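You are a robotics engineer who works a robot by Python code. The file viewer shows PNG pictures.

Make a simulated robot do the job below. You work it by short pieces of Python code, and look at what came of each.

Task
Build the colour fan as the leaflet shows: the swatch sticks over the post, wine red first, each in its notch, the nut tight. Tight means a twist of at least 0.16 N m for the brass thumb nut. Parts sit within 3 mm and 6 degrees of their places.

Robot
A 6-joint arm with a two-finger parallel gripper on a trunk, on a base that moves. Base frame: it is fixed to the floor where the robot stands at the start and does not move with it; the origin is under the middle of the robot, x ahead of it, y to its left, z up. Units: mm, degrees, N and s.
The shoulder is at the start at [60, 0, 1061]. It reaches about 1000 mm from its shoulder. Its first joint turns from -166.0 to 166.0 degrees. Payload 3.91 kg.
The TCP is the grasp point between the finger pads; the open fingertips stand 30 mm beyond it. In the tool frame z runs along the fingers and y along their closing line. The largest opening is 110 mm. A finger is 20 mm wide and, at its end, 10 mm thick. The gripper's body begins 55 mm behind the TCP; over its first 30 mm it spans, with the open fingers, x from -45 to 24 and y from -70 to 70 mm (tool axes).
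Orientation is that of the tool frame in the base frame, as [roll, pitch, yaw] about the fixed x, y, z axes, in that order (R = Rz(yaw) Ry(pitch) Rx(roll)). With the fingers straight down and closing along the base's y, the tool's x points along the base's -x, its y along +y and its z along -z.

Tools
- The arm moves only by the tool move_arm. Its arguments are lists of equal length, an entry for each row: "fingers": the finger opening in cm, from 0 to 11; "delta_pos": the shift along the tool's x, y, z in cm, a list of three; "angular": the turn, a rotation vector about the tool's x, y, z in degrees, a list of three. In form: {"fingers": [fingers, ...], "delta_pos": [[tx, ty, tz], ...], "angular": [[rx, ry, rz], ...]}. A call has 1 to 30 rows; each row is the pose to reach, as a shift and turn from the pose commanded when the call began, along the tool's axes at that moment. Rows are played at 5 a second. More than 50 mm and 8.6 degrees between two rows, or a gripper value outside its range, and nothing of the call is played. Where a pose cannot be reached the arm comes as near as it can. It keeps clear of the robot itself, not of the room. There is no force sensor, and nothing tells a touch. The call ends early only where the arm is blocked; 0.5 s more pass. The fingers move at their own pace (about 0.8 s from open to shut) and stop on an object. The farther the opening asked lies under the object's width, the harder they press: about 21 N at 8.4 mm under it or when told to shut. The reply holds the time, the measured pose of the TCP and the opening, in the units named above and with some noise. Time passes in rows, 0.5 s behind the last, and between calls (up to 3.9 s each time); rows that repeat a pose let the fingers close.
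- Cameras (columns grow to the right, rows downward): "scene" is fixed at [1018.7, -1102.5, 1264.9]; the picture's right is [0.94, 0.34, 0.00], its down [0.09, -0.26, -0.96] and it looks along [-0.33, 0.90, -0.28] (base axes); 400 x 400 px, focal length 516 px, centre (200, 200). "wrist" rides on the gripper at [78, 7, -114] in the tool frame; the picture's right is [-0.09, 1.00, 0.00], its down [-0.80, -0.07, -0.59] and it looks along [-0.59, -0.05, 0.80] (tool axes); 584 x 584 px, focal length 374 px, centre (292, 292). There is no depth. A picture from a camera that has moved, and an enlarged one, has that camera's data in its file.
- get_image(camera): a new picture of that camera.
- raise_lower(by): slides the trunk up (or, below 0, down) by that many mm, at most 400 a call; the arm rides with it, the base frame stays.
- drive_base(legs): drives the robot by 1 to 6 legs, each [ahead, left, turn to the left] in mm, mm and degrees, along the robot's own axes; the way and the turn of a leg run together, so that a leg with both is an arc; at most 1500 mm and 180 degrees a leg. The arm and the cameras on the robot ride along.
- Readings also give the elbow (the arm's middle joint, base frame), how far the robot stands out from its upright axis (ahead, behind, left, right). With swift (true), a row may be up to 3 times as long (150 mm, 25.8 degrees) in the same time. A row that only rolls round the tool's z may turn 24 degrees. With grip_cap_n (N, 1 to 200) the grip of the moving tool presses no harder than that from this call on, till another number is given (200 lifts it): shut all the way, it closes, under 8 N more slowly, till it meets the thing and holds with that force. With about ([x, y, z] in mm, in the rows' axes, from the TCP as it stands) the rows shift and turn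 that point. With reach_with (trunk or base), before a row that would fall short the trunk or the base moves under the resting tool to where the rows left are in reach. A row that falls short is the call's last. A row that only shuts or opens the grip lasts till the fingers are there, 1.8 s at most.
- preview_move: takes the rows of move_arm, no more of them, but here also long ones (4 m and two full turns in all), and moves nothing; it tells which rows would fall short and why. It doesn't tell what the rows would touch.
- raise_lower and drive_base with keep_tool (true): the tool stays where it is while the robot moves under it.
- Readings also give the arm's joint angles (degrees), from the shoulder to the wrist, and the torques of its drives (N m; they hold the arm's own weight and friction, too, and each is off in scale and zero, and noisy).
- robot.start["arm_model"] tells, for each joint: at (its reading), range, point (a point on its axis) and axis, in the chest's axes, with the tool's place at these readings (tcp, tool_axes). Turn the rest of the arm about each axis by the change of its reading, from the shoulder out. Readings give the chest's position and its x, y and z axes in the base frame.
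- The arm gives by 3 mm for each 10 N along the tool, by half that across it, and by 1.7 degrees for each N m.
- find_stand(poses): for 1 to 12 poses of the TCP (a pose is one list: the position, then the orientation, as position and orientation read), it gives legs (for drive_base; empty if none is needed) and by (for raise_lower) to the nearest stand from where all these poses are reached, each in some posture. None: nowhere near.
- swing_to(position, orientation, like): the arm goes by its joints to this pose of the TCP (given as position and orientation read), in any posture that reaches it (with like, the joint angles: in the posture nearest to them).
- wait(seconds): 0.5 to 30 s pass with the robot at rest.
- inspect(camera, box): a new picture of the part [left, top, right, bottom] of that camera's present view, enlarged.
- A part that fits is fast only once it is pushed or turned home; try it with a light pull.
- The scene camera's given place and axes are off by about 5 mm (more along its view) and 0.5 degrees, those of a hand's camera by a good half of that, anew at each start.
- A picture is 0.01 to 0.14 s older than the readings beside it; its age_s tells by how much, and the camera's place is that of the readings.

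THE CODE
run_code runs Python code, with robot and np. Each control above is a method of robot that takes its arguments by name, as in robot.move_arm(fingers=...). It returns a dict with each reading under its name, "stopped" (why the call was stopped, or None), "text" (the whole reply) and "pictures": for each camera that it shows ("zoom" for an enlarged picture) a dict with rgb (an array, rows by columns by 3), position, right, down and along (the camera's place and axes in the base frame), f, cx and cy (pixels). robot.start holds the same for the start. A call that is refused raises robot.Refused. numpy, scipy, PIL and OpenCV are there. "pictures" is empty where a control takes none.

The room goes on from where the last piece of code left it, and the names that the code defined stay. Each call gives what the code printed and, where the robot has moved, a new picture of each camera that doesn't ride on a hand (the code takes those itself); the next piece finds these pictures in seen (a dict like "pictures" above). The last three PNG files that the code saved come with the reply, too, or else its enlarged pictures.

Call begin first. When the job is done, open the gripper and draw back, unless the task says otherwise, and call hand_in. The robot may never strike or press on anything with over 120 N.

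Request:
begin()

```text
The code runs in /workdir/runs/start0.
clock: 0.0
position: [395.4, -297.8, 1057.8]
orientation: [179.9, 0.0, -179.9]
gripper_width: 109.7
joint angles: [33.2, 26.0, 0.0, 90.6, 0.0, 63.4, -33.2]
joint torques: [-1.34, -17.31, 0.12, -6.61, -1.04, 0.11, 0.3]
elbow: [180.1, -81.9, 1468.9]
trunk travel left (down, up): [-476.0, 64.0]
robot x, y, heading: [0.8, -1.1, 0.0]
stands out: [487.0, 280.0, 280.0, 368.0]
chest position: [0.5, -1.6, 1061.8]
chest axes: [[1.0, 0.0, -0.0006], [0.0, 1.0, 0.0008], [0.0006, -0.0008, 1.0]]
at 0 s; pictures: scene
```

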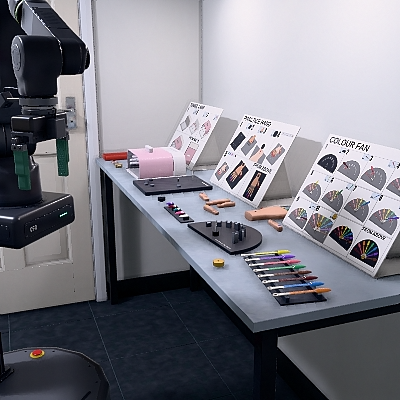

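```python
import pprint
s=robot.start
print({k:v for k,v in s.items() if k not in('pictures',)})
from PIL import Image
def save(p,name): Image.fromarray(p['rgb']).save(name)
r=robot.inspect(camera='scene',box=[270,125,400,285]); save(r['pictures']['zoom'],'a.png')
r=robot.inspect(camera='scene',box=[180,200,340,320]); save(r['pictures']['zoom'],'b.png')
r=robot.get_image(camera='wrist'); save(r['pictures']['wrist'],'c.png')
print({k:v for k,v in r['pictures']['wrist'].items() if k!='rgb'})
```

```text
{'stopped': None, 'text': 'clock: 0.0\nposition: [395.4, -297.8, 1057.8]\norientation: [179.9, 0.0, -179.9]\ngripper_width: 109.7\njoint angles: [33.2, 26.0, 0.0, 90.6, 0.0, 63.4, -33.2]\njoint torques: [-1.34, -17.31, 0.12, -6.61, -1.04, 0.11, 0.3]\nelbow: [180.1, -81.9, 1468.9]\ntrunk travel left (down, up): [-476.0, 64.0]\nrobot x, y, heading: [0.8, -1.1, 0.0]\nstands out: [487.0, 280.0, 280.0, 368.0]\nchest position: [0.5, -1.6, 1061.8]\nchest axes: [[1.0, 0.0, -0.0006], [0.0, 1.0, 0.0008], [0.0006, -0.0008, 1.0]]', 'clock': 0.0, 'position': [395.4, -297.8, 1057.8], 'orientation': [179.9, 0.0, -179.9], 'gripper_width': 109.7, 'joint angles': [33.2, 26.0, 0.0, 90.6, 0.0, 63.4, -33.2], 'joint torques': [-1.34, -17.31, 0.12, -6.61, -1.04, 0.11, 0.3], 'elbow': [180.1, -81.9, 1468.9], 'trunk travel left (down, up)': [-476.0, 64.0], 'robot x, y, heading': [0.8, -1.1, 0.0], 'stands out': [487.0, 280.0, 280.0, 368.0], 'chest position': [0.5, -1.6, 1061.8], 'chest axes': [[1.0, 0.0, -0.0006], [0.0, 1.0, 0.0008], [0.0006, -0.0008, 1.0]], 'arm_model': {'at': [33.25, 26.03, 0.0, 90.55, 0.0, 63.42, -33.25], 'range': [[-164.0, 164.0], [-84.0, 118.0], [0.0, 0.0], [2.0, 152.0], [-164.0, 164.0], [-115.0, 115.0], [-172.0, 172.0]], 'point': [[59.4, 0.7, -179.8], [59.3, 0.9, 0.2], [106.6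, -30.0, 116.1], [179.3, -77.6, 408.6], [246.8, -121.9, 312.5], [394.3, -296.4, 203.2], [394.3, -296.5, 133.2]], 'axis': [[0.0006, -0.0008, -1.0], [0.5483, 0.8363, -0.0004], [0.0, 0.0, 0.0], [0.5483, 0.8363, -0.0004], [0.7482, -0.4907, -0.4466], [0.5482, 0.8363, -0.0004], [0.0006, -0.0009, -1.0]], 'slides': [False, False, False, False, False, False, False], 'tcp': [394.4, -296.6, -1.8], 'tool_axes': [[-1.0, 0.0, -0.0006], [0.0, 1.0, -0.0009], [0.0006, -0.0009, -1.0]]}}
{'position': array([ 317.6, -292.5, 1170.1]), 'right': array([8.730e-02, 9.961e-01, 1.000e-04]), 'down': array([ 0.8013, -0.0704,  0.5941]), 'along': array([ 0.5919, -0.0519, -0.8044]), 'f': 373.6, 'cx': 292.0, 'cy': 292.0, 'age_s': 0.045}
at 0 s; pictures: a.png, b.png, c.png
```

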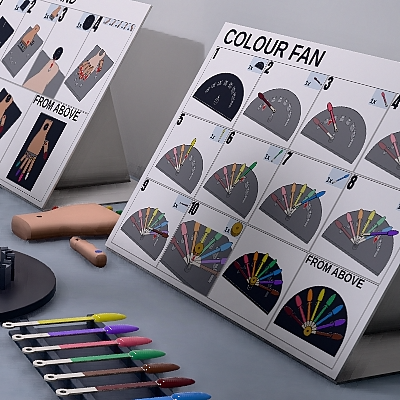

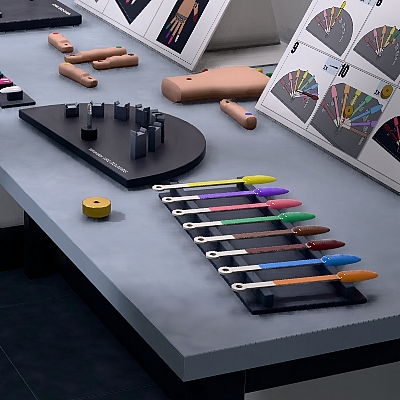

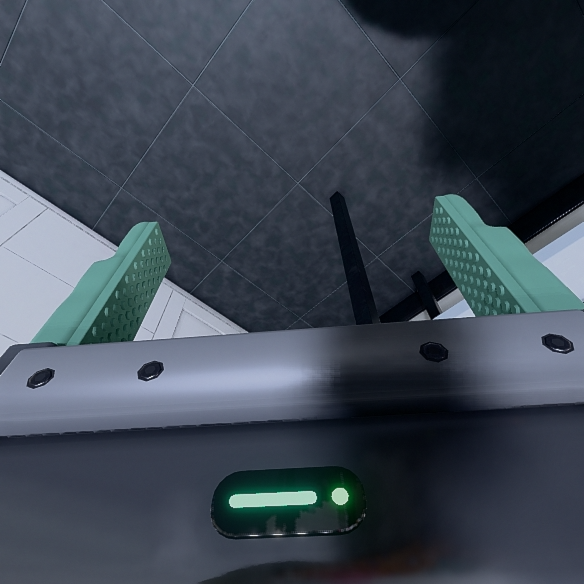

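```python
def zoom(cam,box,name=None,scale=None):
    r=robot.inspect(camera=cam,box=box); p=r['pictures']['zoom']
    if name:
        im=Image.fromarray(p['rgb'])
        if scale: im=im.resize((int(im.width*scale),int(im.height*scale)),Image.LANCZOS)
        im.save(name)
    return p
def mosaic(cam,x0,y0,nx,ny,s,name):
    rows=[]
    for j in range(ny):
        rows.append(np.hstack([zoom(cam,[x0+i*s,y0+j*s,x0+(i+1)*s,y0+(j+1)*s])['rgb'] for i in range(nx)]))
    Image.fromarray(np.vstack(rows)).save(name)
mosaic('scene',280,130,2,3,60,'a.png')
mosaic('scene',180,205,3,2,55,'b.png')
```

```text
at 0 s; pictures: a.png, b.png
```

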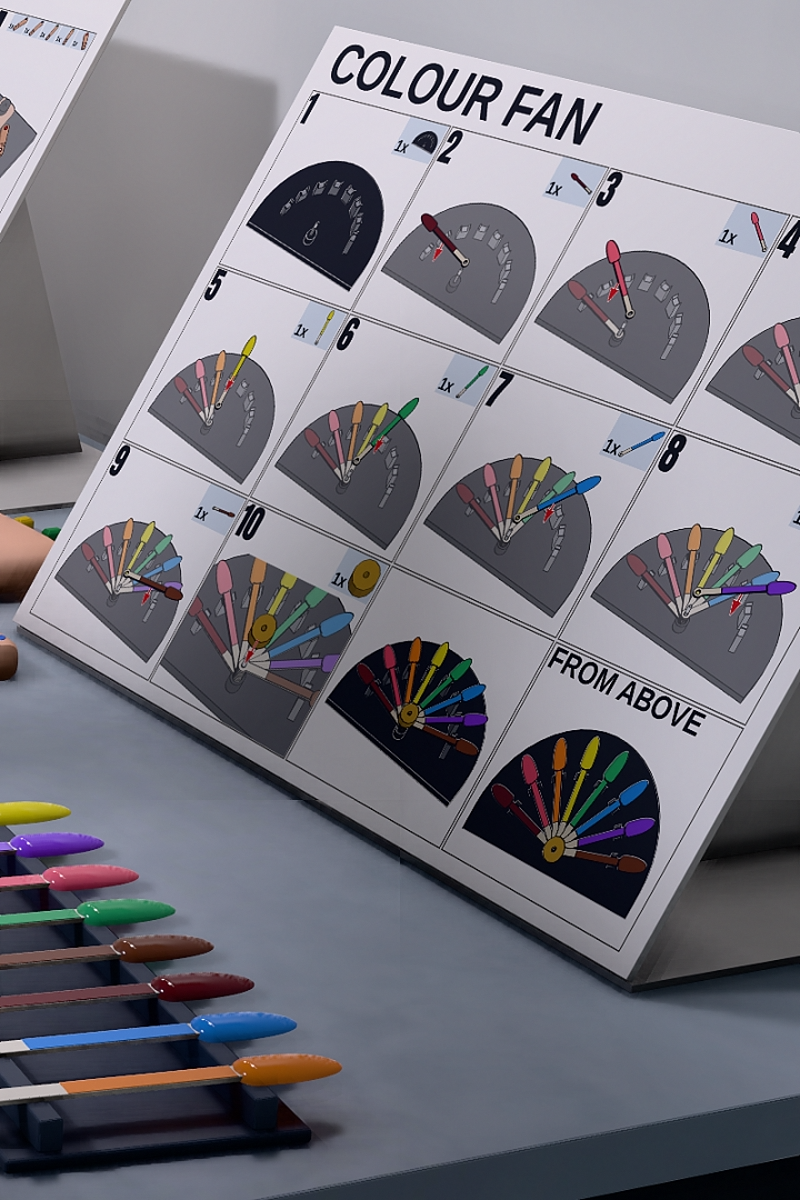

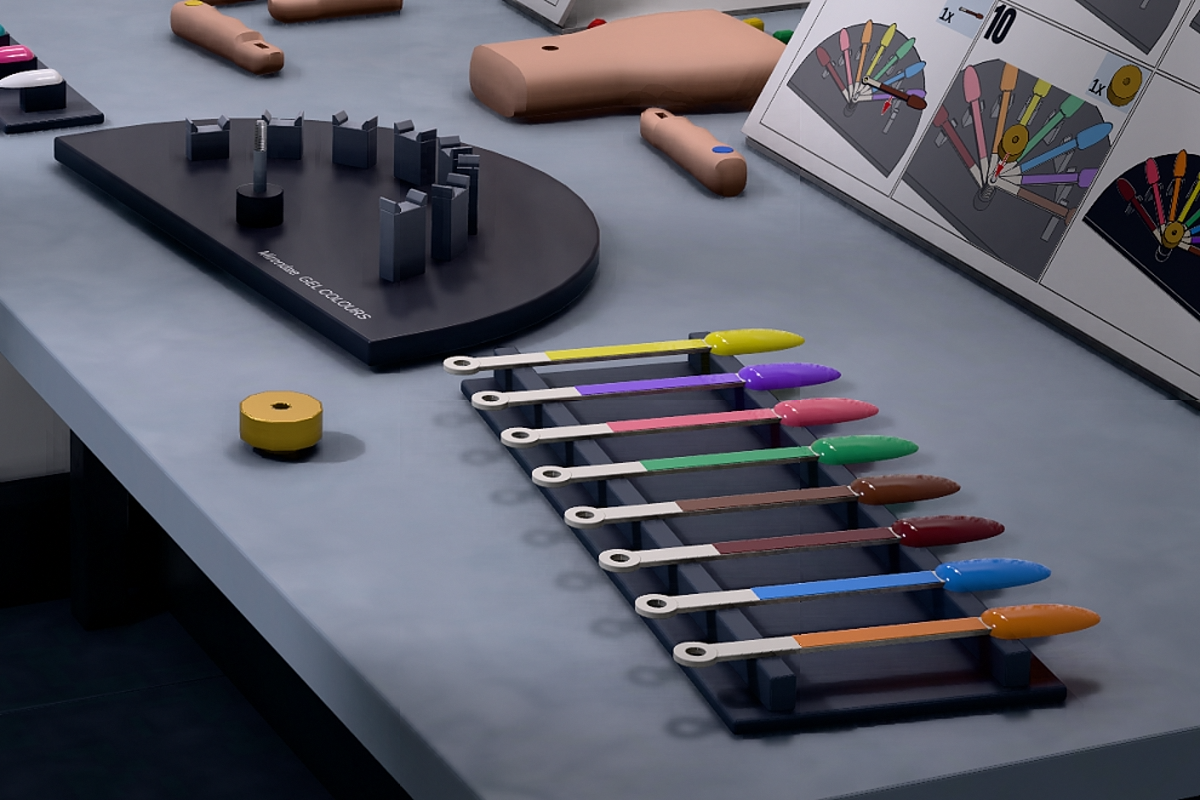

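```python
from scipy.spatial.transform import Rotation as Rot
import cv2
def ray(p,u,v):
    d=np.array(p['along'])+(u-p['cx'])/p['f']*np.array(p['right'])+(v-p['cy'])/p['f']*np.array(p['down'])
    return np.array(p['position'],float),d/np.linalg.norm(d)
def onz(p,u,v,z):
    o,d=ray(p,u,v); return o+d*(z-o[2])/d[2]
def proj(p,X):
    d=np.array(X,float)-p['position']; z=d@p['along']
    return np.stack([p['cx']+p['f']*(d@p['right'])/z,p['cy']+p['f']*(d@p['down'])/z],-1)
def tri(rays):
    A=np.zeros((3,3));b=np.zeros(3)
    for o,d in rays:
        M=np.eye(3)-np.outer(d,d);A+=M;b+=M@o
    X=np.linalg.solve(A,b)
    return X,[float(np.linalg.norm(np.cross(X-o,d))) for o,d in rays]
sc=robot.get_image(camera='scene')['pictures']['scene']
print({k:v for k,v in sc.items() if k!='rgb'})
for n,(u,v) in dict(corner=(254,322),far=(97,160),post=(215.8,235),nut=(218.6,266),rack=(283,280),right=(400,293),leafL=(283,223),leafR=(374,277)).items():
    print(n,onz(sc,u,v,750).round())
print(onz(sc,107,303,0))
Image.fromarray(sc['rgb']).resize((1000,1000),Image.LANCZOS).save('a.png')
```

```text
{'position': array([ 1018.7, -1102.5,  1264.9]), 'right': array([0.9388, 0.3445, 0.    ]), 'down': array([ 0.0949, -0.2586, -0.9613]), 'along': array([-0.3312,  0.9025, -0.2754]), 'f': 515.9, 'cx': 200.0, 'cy': 200.0, 'age_s': 0.083}
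corner [ 803. -204.  750.]
far [-330. 1086.  750.]
post [571. 251. 750.]
nut [650.  37. 750.]
rack [818.  11. 750.]
right [1076.   33.  750.]
leafL [734. 429. 750.]
leafR [1018.  102.  750.]
[-284.53648757 1032.44590922    0.        ]
at 0 s; pictures: a.png
```

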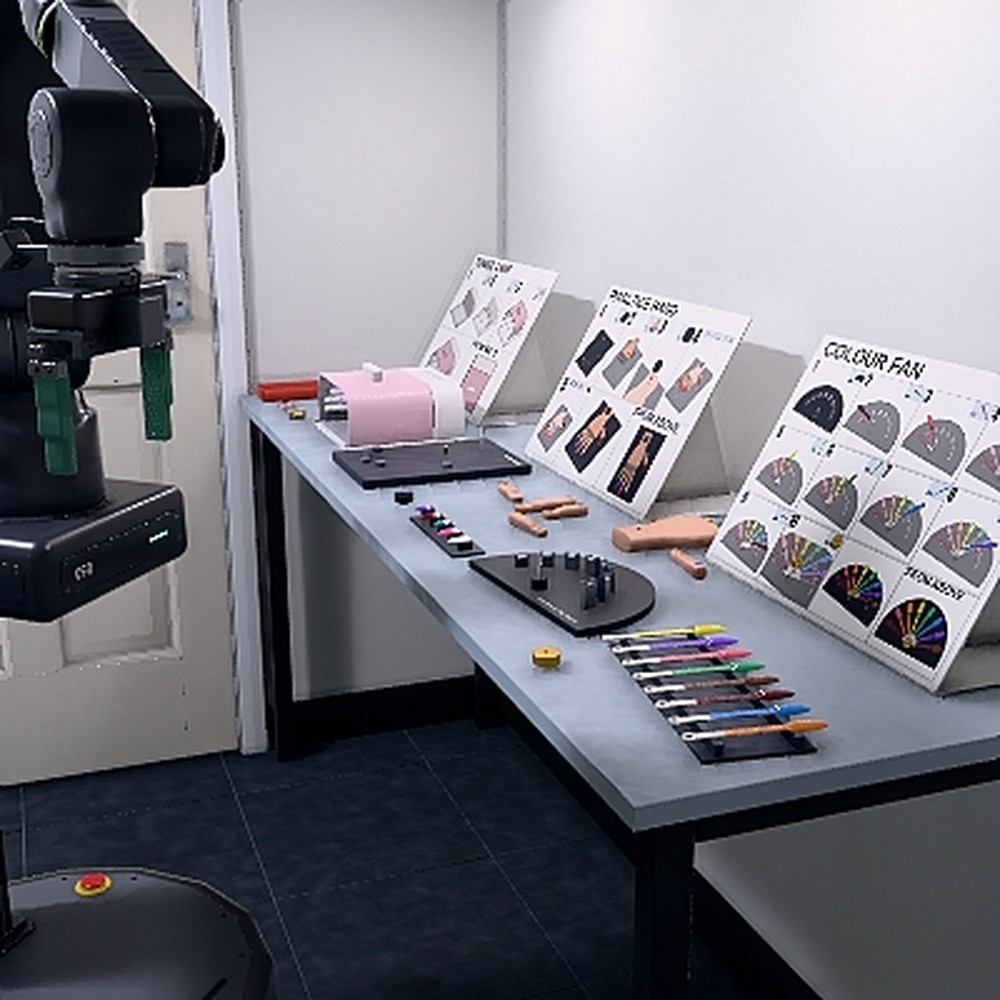

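```python
r=robot.drive_base(legs=[[255,-240,0],[0,0,41.3]])
print(r['text'])
r=robot.get_image(camera='wrist'); save(r['pictures']['wrist'],'c.png')
```

```text
clock: 4.2
position: [747.6, -223.6, 1058.2]
orientation: [179.9, 0.0, -140.5]
gripper_width: 109.7
joint angles: [33.3, 26.0, 0.0, 90.5, 0.0, 63.5, -33.3]
joint torques: [-1.1, -17.45, 0.39, -6.77, -0.93, 0.12, 0.26]
elbow: [439.5, -190.3, 1470.5]
trunk travel left (down, up): [-476.0, 64.0]
robot x, y, heading: [253.4, -240.6, 39.4]
stands out: [487.0, 280.0, 280.0, 369.0]
chest position: [253.0, -244.0, 1060.7]
chest axes: [[0.7712, 0.6366, -0.0006], [-0.6366, 0.7712, 0.0009], [0.001, -0.0003, 1.0]]
at 4 s; pictures: scene, c.png
```

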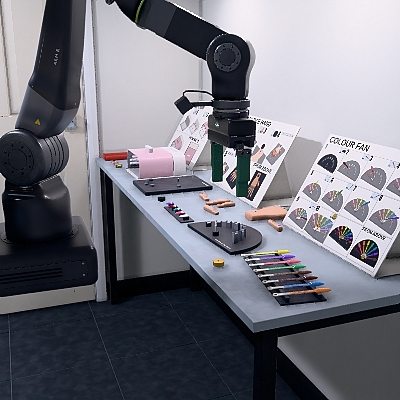

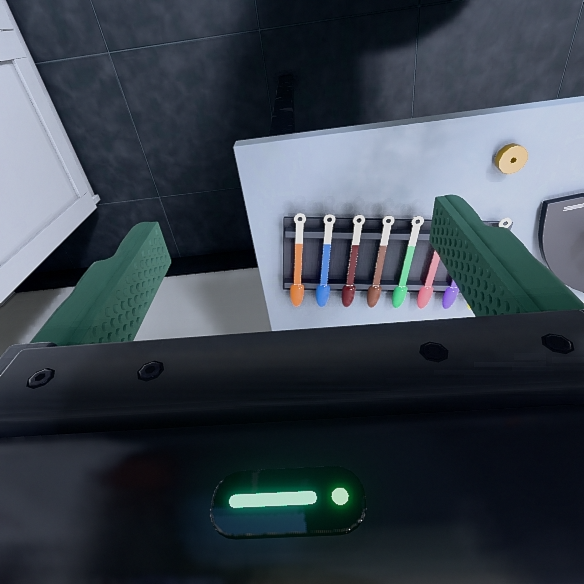

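```python
def RM(o): return Rot.from_euler('xyz',o,degrees=True).as_matrix()
def Rdown(h,tilt=0):  # h: heading of tool -x (base deg); fingers down
    return Rot.from_euler('z',h,degrees=True).as_matrix()@np.diag([-1.,1,-1])@Rot.from_euler('y',tilt,degrees=True).as_matrix()
def meas(n=4):
    P=[];Q=[];W=[]
    for i in range(n):
        r=robot.get_image(camera='scene')
        if 'position' not in r: r=robot.wait(seconds=0.5)
        P.append(r['position']);Q.append(r['orientation']);W.append(r['gripper_width'])
    return np.mean(P,0),Rot.from_euler('xyz',Q,degrees=True).mean().as_matrix(),np.mean(W),np.array(P)
print(r['text'], list(r.keys()))
p,R,w,P=meas(6); print(P,w,Rot.from_matrix(R).as_euler('xyz',degrees=True))
S=dict(p=p.copy(),R=R.copy(),f=11.0)
def rows_to(p,R,f=None,step=30,astep=7,p0=None,R0=None):
    p0=S['p'] if p0 is None else p0; R0=S['R'] if R0 is None else R0
    rv=Rot.from_matrix(R0.T@R).as_rotvec()
    n=max(1,int(np.ceil(np.linalg.norm(p-p0)/step)),int(np.ceil(np.degrees(np.linalg.norm(rv))/astep)))
    return [(p0+(p-p0)*(i+1)/n,R0@Rot.from_rotvec(rv*(i+1)/n).as_matrix(),S['f'] if f is None else f) for i in range(n)]
def play(rows,**kw):
    out=None
    for k in range(0,len(rows),30):
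        ch=rows[k:k+30]
        dp=[(S['R'].T@(p-S['p'])/10).tolist() for p,R,f in ch]
        an=[np.degrees(Rot.from_matrix(S['R'].T@R).as_rotvec()).tolist() for p,R,f in ch]
        out=robot.move_arm(fingers=[float(f) for p,R,f in ch],delta_pos=dp,angular=an,**kw)
        S['p'],S['R'],S['f']=np.array(ch[-1][0],float),ch[-1][1],ch[-1][2]
        S['last']=out
        if out['stopped']:
            print('STOPPED',out['text'])
            S['p']=np.array(out['position']);S['R']=RM(out['orientation']); break
    return out
def err(out=None):
    out=out or S['last']
    return (np.array(out['position'])-S['p']).round(2),np.degrees(Rot.from_matrix(RM(out['orientation'])@S['R'].T).as_rotvec()).round(2),out['gripper_width']
def go(p=None,R=None,f=None,step=30,astep=7,hold=0,v=True,**kw):
    p=S['p'] if p is None else np.array(p,float); R=S['R'] if R is None else R
    rows=rows_to(p,R,f,step,astep); rows+= [rows[-1]]*hold
    out=play(rows,**kw)
    if v: print('at',out['position'],out['orientation'],'err',*err(out),'t',out['clock'])
    return out
def wimg(name=None):
    p=robot.get_image(camera='wrist')['pictures']['wrist']
    if name: save(p,name)
    return p
w0=wimg()
out=go([600,60,1020],Rdown(41.3))
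print(out['text'],out['pictures'].keys())
w1=wimg('a.png')
```

```text
taken ['stopped', 'text', 'taken', 'pictures']
[[ 747.6 -223.9 1058.2]
 [ 747.6 -223.8 1058.2]
 [ 747.6 -223.8 1058.2]
 [ 747.6 -223.8 1058.2]
 [ 747.6 -223.8 1058.2]
 [ 747.6 -223.8 1058.2]] 109.7 [ 179.9    0.  -140.5]
at [596.7, 62.0, 1020.7] [-179.8, -0.2, -138.7] err [-3.3  2.   0.7] [-0.28  0.02  0.  ] 109.7 t 10.3
clock: 10.3
position: [596.7, 62.0, 1020.7]
orientation: [-179.8, -0.2, -138.7]
gripper_width: 109.7
joint angles: [-11.7, 24.3, 0.0, 100.9, -0.2, 55.0, 10.0]
joint torques: [-0.95, -16.09, 0.36, -5.78, -0.85, 0.12, 0.26]
elbow: [378.8, -102.8, 1475.3]
joints allow a turn about the tool's z of: [160.0, -180.0]
trunk travel left (down, up): [-476.0, 64.0]
robot x, y, heading: [253.3, -240.6, 39.4]
stands out: [508.0, 280.0, 280.0, 280.0]
chest position: [252.0, -244.3, 1061.4]
chest axes: [[0.7715, 0.6362, -0.0008], [-0.6362, 0.7715, -0.0002], [0.0005, 0.0006, 1.0]] dict_keys([])
at 10 s; pictures: scene, a.png
```

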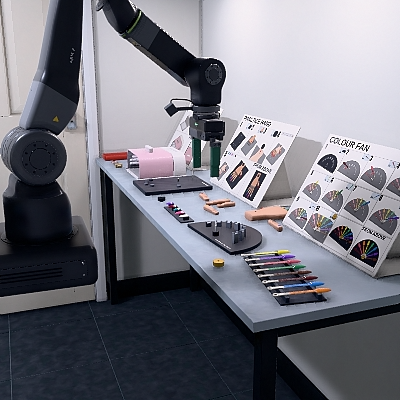

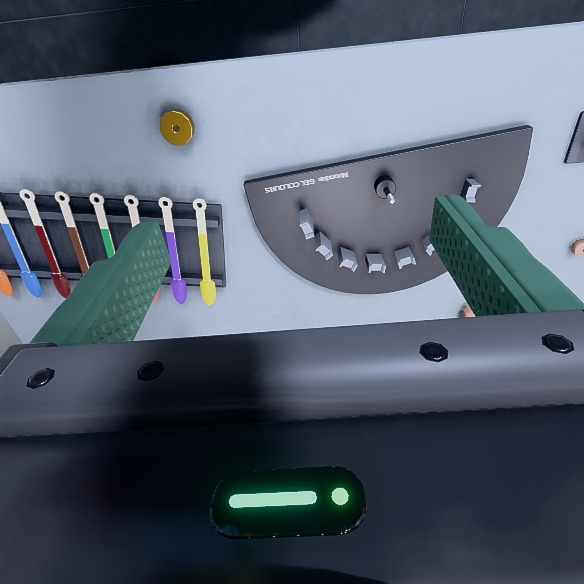

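```python
o=robot.wait(seconds=1.0); print(o['position'],o['orientation'],o['chest position'],o['joint angles'])
w1=wimg()
print({k:v for k,v in w1.items() if k!='rgb'})
print('nut',tri([ray(w0,513,160),ray(w1,176,128),ray(sc,218.7,260.8)]))
print('nut',tri([ray(w0,513,160),ray(w1,176,128)]))
print('posttop',tri([ray(w1,392,201),ray(sc,215.9,221.8)]))
print('yellow ring',tri([ray(w0,507,223),ray(w1,199.5,205)]),tri([ray(w1,199.5,205),ray(sc,180+460/7.273,205+363/7.273)]))
z=zoom('wrist',[230,100,540,310],'a.png',1.5)
print(z['rgb'].shape,{k:v for k,v in z.items() if k!='rgb'})
```

```text
[596.8, 61.9, 1020.6] [-179.8, -0.2, -138.7] [252.0, -244.3, 1061.4] [-11.7, 24.3, 0.0, 100.9, -0.2, 55.0, 10.0]
{'position': array([ 533.6,   15.9, 1133.6]), 'right': array([-0.5926,  0.8055, -0.0048]), 'down': array([0.6483, 0.4806, 0.5905]), 'along': array([ 0.478 ,  0.3469, -0.807 ]), 'f': 373.6, 'cx': 292.0, 'cy': 292.0, 'age_s': 0.038}
nut (array([658.43305651, -18.01351262, 787.72201133]), [6.7833874984422025, 3.8571063936846492, 9.174071349091284])
nut (array([652.924499  , -20.82311294, 794.74054076]), [0.8514934190766257, 0.8514934190766734])
posttop (array([592.85047731, 167.32085962, 817.21163554]), [6.138652400825104, 6.138652400825064])
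yellow ring (array([699.45824647,  27.79372988, 800.73616849]), [1.3310071005442679, 1.331007100544173]) (array([710.98308843,  30.60377461, 788.92488673]), [4.165912349041819, 4.165912349041863])
(584, 584, 3) {'position': array([ 533.6,   15.9, 1133.6]), 'right': array([-0.5926,  0.8055, -0.0048]), 'down': array([0.6483, 0.4806, 0.5905]), 'along': array([ 0.478 ,  0.3469, -0.807 ]), 'f': 703.8, 'cx': 116.8, 'cy': 455.9, 'age_s': 0.038}
at 11 s; pictures: scene, a.png
```

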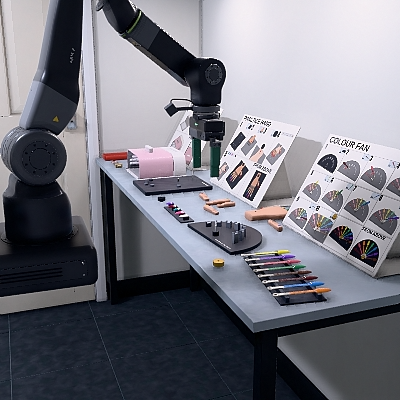

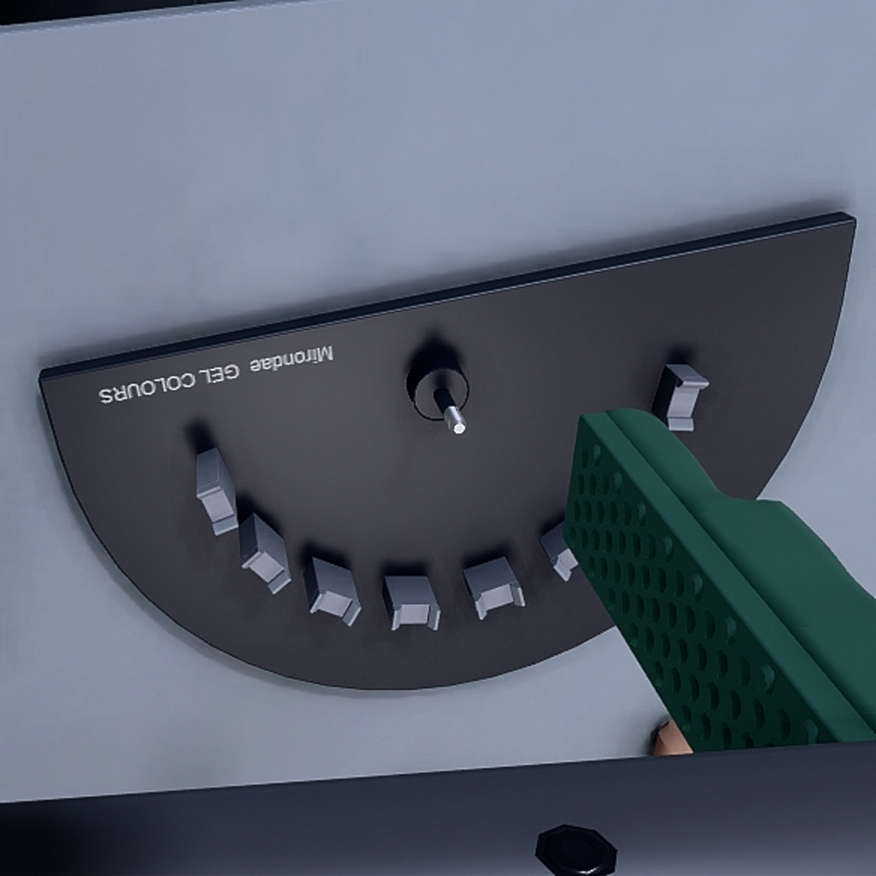

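```python
import time
def hires(x0=73,y0=0,nx=3,ny=2,s=146,cam='wrist'):
    rows=[];p0=None
    for j in range(ny):
        row=[]
        for i in range(nx):
            z=zoom(cam,[x0+i*s,y0+j*s,x0+(i+1)*s,y0+(j+1)*s]); row.append(z['rgb'])
            if p0 is None:p0=z
        rows.append(np.hstack(row))
    p=dict(p0);p['rgb']=np.vstack(rows)
    for k in('position','right','down','along'):p[k]=np.array(p[k],float)
    return p
def show(p,name,scale=1,box=None):
    im=Image.fromarray(p['rgb'] if isinstance(p,dict) else p)
    if box: im=im.crop(box)
    if scale!=1: im=im.resize((int(im.width*scale),int(im.height*scale)),Image.LANCZOS)
    im.save(name)
go([630,205,900],Rdown(41.3),hold=1)
t=time.time()
h=hires(0,0,3,2,180); print(time.time()-t,{k:v for k,v in h.items() if k!='rgb'})
show(h,'a.png',0.8)
```

```text
at [628.4, 204.9, 900.3] [-179.9, 0.0, -138.7] err [-1.6 -0.1  0.3] [-0.08 -0.07  0.  ] 109.7 t 13.3
3.303231954574585 {'position': array([ 564.1,  159. , 1013.2]), 'right': array([-0.592,  0.806, -0.004]), 'down': array([0.6473, 0.4785, 0.5933]), 'along': array([ 0.4801,  0.3486, -0.805 ]), 'f': 1212.1, 'cx': 947.4, 'cy': 947.4, 'age_s': 0.041}
at 13 s; pictures: scene, a.png
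```

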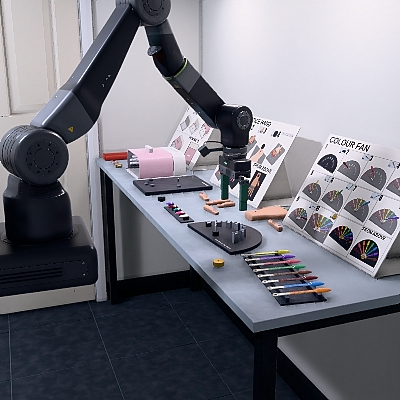

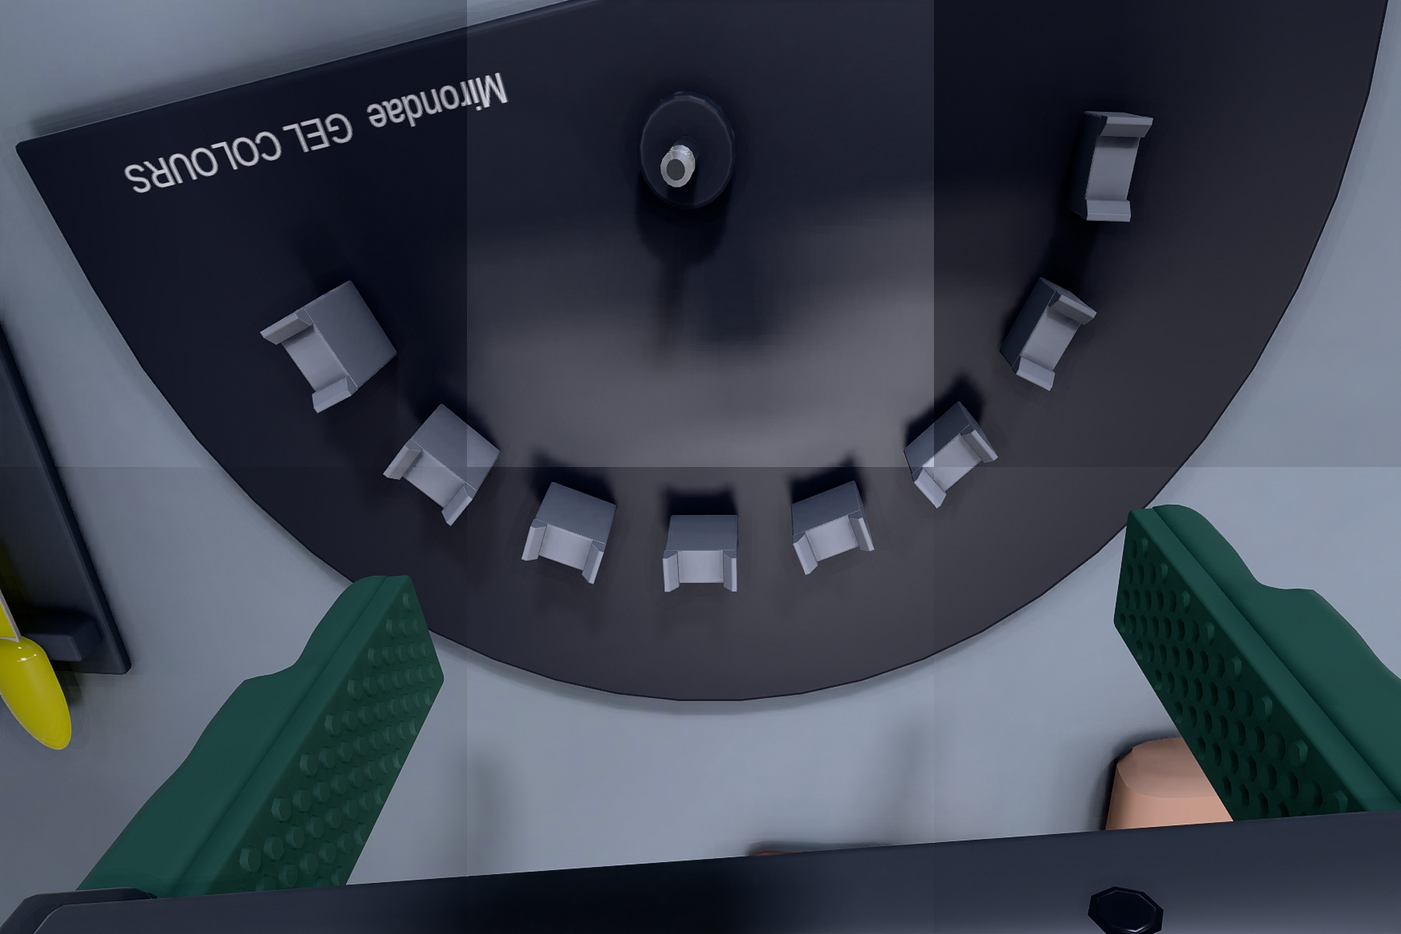

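```python
H0=41.3
eN=np.array([np.cos(np.radians(H0)),np.sin(np.radians(H0)),0]); eU=np.array([-eN[1],eN[0],0]); eZ=np.array([0,0,1.])
def NU(n,u,z): return n*eN+u*eU+z*eZ
def toNU(p): return np.array([p@eN,p@eU,p[2]])
def Rt(h,ty=0,tx=0): return Rdown(h,ty)@Rot.from_euler('x',tx,degrees=True).as_matrix()
V=[]
def view():
    o=robot.wait(seconds=0.5)
    h=hires(0,0,3,2,194); h['tp']=np.array(o['position']);h['tR']=RM(o['orientation']);h['cmd']=(S['p'].copy(),S['R'].copy());h['q']=o['joint angles']
    V.append(h); return h
view()
for (n,u,z,h,ty,tx) in [(570,-300,930,H0,0,0),(540,-300,930,H0+50,0,0),(560,-370,930,H0-50,0,0),(560,-380,960,H0,-20,0),(560,-380,960,H0,18,0)]:
    go(NU(n,u,z),Rt(h,ty,tx)); view()
def sheet(L,name,cols=3,scale=0.3):
    ims=[cv2.resize(h['rgb'] if isinstance(h,dict) else h,None,fx=scale,fy=scale,interpolation=cv2.INTER_AREA) for h in L]
    while len(ims)%cols: ims.append(np.zeros_like(ims[0]))
    Image.fromarray(np.vstack([np.hstack(ims[i:i+cols]) for i in range(0,len(ims),cols)])).save(name)
sheet(V,'a.png')
```

```text
at [623.4, 150.7, 929.0] [-179.9, 0.0, -138.8] err [-2.82 -0.12 -1.  ] [-0.08 -0.07 -0.1 ] 109.7 t 15.3
at [598.5, 133.2, 932.1] [-180.0, -0.3, -88.6] err [-5.18  2.18  2.1 ] [-0.3  -0.01  0.1 ] 109.7 t 17.8
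at [660.6, 93.3, 930.5] [179.9, 0.0, 171.3] err [-4.31  1.67  0.5 ] [ 0.1  -0.02 -0.  ] 109.7 t 21.8
at [666.6, 84.7, 960.5] [-179.9, 19.8, -138.8] err [-4.91  0.58  0.5 ] [-0.2   0.09 -0.13] 109.7 t 24.2
at [669.2, 84.9, 959.0] [179.8, -18.1, -138.6] err [-2.31  0.78 -1.  ] [0.08 0.2  0.04] 109.7 t 26.9
at 27 s; pictures: scene, a.png
```

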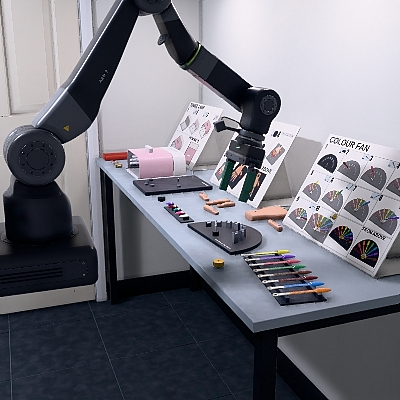

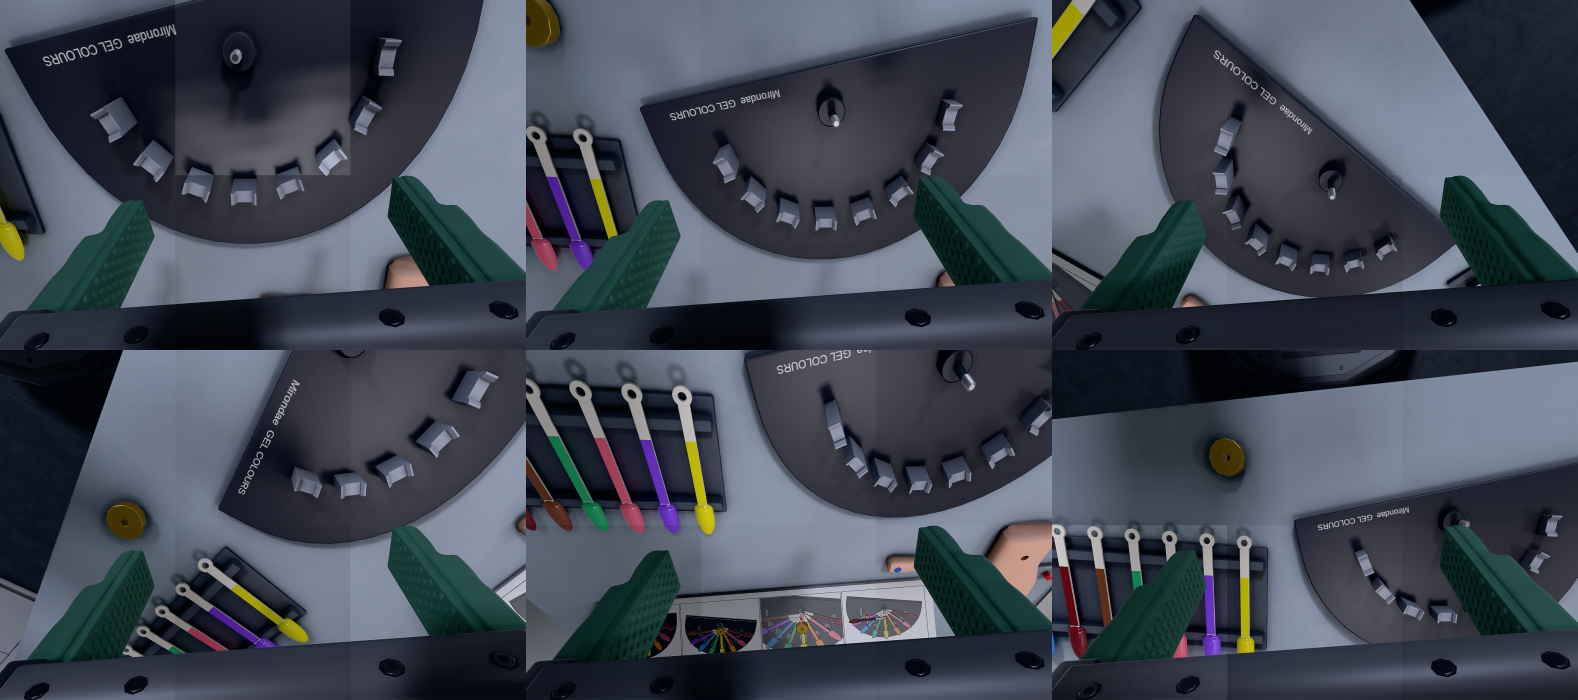

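```python
for (n,u,z,h,ty,tx) in [(550,-400,930,H0,0,20),(560,-440,930,H0,0,-20),(570,-480,910,H0,0,0),(580,-590,910,H0,0,0),(540,-520,940,H0+45,0,0),(540,-500,940,H0-55,0,0),(500,-420,930,H0+85,0,0)]:
    go(NU(n,u,z),Rt(h,ty,tx)); view()
sheet(V[6:],'a.png')
```

```text
at [674.5, 63.6, 930.5] [-159.8, -0.2, -138.8] err [-2.7  1.1  0.5] [-0.28  0.02 -0.1 ] 109.7 t 29.3
at [708.5, 40.4, 929.9] [159.9, 0.2, -138.5] err [-2.61  1.36 -0.1 ] [ 0.21 -0.08  0.2 ] 109.7 t 31.4
at [743.8, 17.2, 910.4] [-179.8, -0.2, -138.6] err [-1.22  1.61  0.4 ] [-0.28  0.02  0.1 ] 109.7 t 32.9
at [821.3, -57.4, 911.8] [-180.0, -0.2, -138.5] err [-3.83  3.04  1.8 ] [-0.13  0.15  0.2 ] 109.7 t 35.2
at [746.9, -32.0, 942.4] [-179.8, -0.2, -93.8] err [-1.98  2.26  2.4 ] [-0.21 -0.19 -0.1 ] 109.7 t 37.7
at [733.0, -16.1, 940.4] [-179.9, -0.2, 166.0] err [-2.68  3.13  0.4 ] [-0.05  0.22 -0.3 ] 109.7 t 41.7
at [651.5, 18.5, 931.7] [179.8, -0.1, -53.8] err [-1.33  4.03  1.7 ] [-0.2  0.1 -0.1] 109.7 t 47.3
at 48 s; pictures: scene, a.png
```

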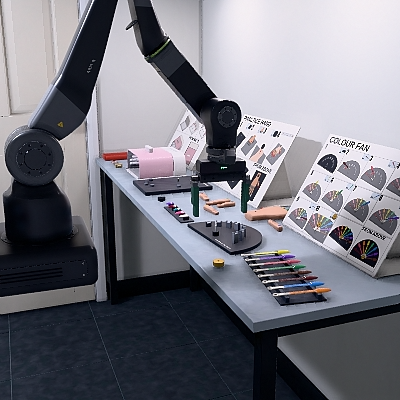

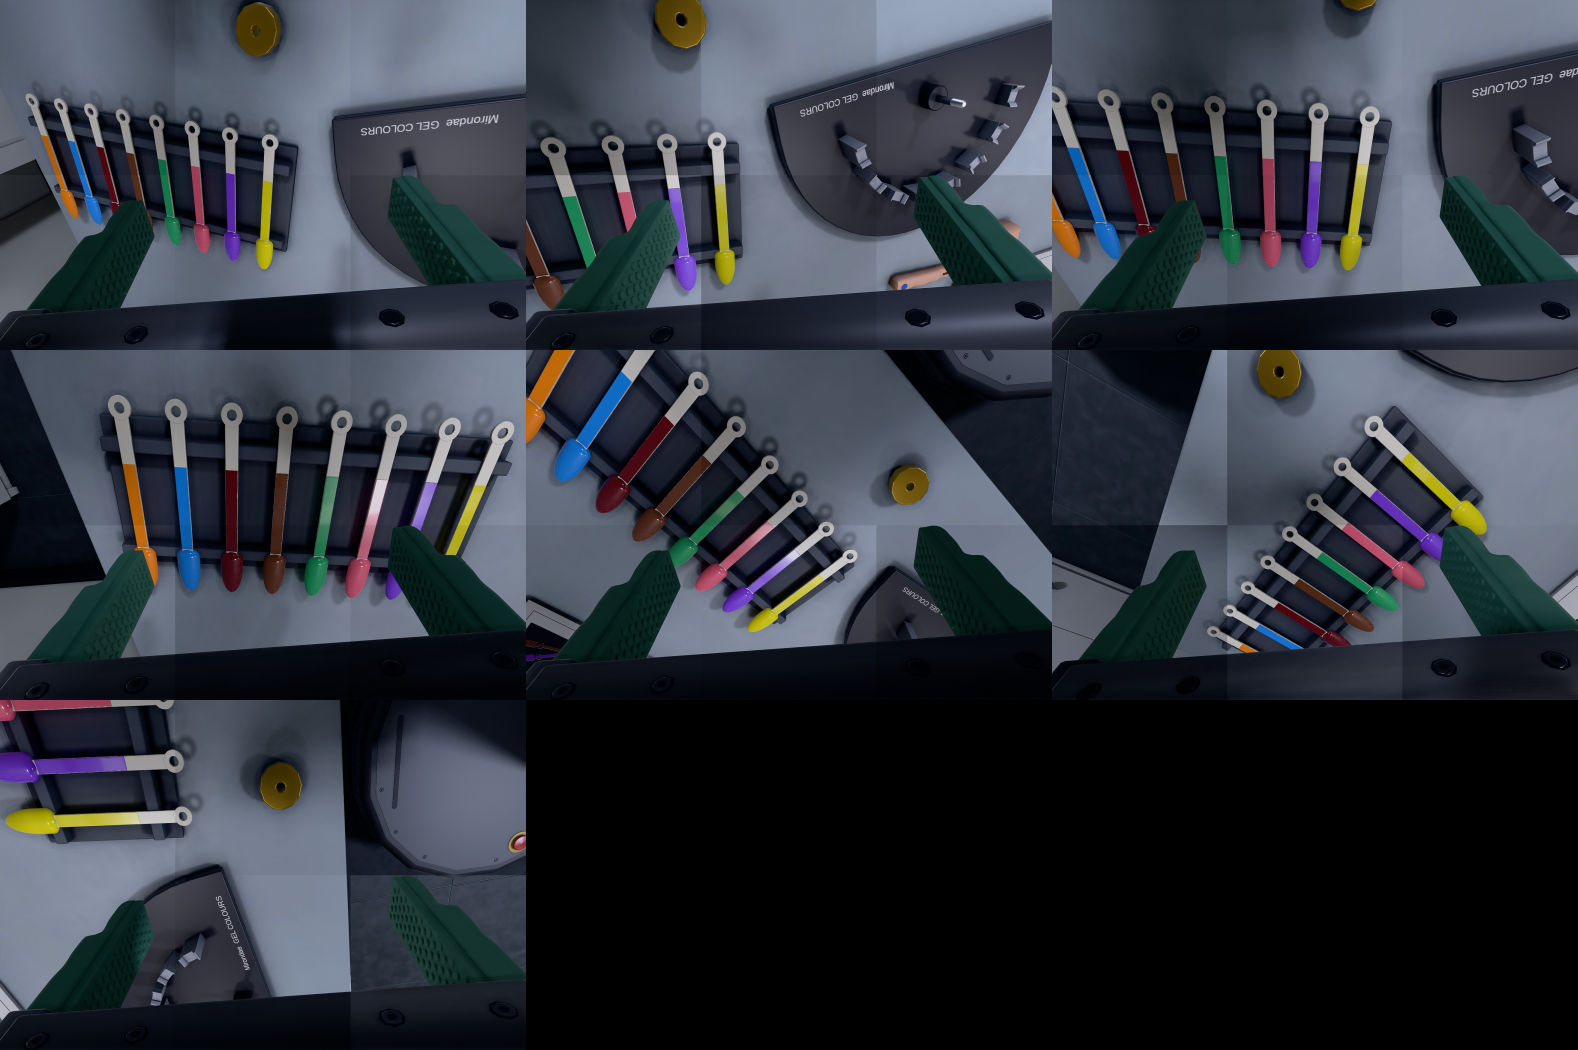

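```python
def ortho(p,c,w,h,res=0.25,ex=None,ey=None):
    # c: centre (base xyz); picture right = ex (default -u), down = ey (default -n); w,h in mm
    ex=-eU if ex is None else ex; ey=-eN if ey is None else ey
    W,Hh=int(round(w/res)),int(round(h/res))
    a=(np.arange(W)+.5-W/2)*res; b=(np.arange(Hh)+.5-Hh/2)*res
    X=np.array(c,float)+a[None,:,None]*ex+b[:,None,None]*ey
    uv=proj(p,X).astype(np.float32)-0.5
    return cv2.remap(p['rgb'],uv[...,0],uv[...,1],cv2.INTER_CUBIC,borderValue=0)
A=ortho(V[9],NU(600,-560,800),320,180,0.25); B=ortho(V[8],NU(600,-560,800),320,180,0.25)
show(np.vstack([A,B]),'a.png')
A=ortho(V[1],NU(600,-270,785),320,180,0.25); B=ortho(V[2],NU(600,-270,785),320,180,0.25)
show(np.vstack([A,B]),'b.png')
```

```text
at 48 s; pictures: a.png, b.png
```

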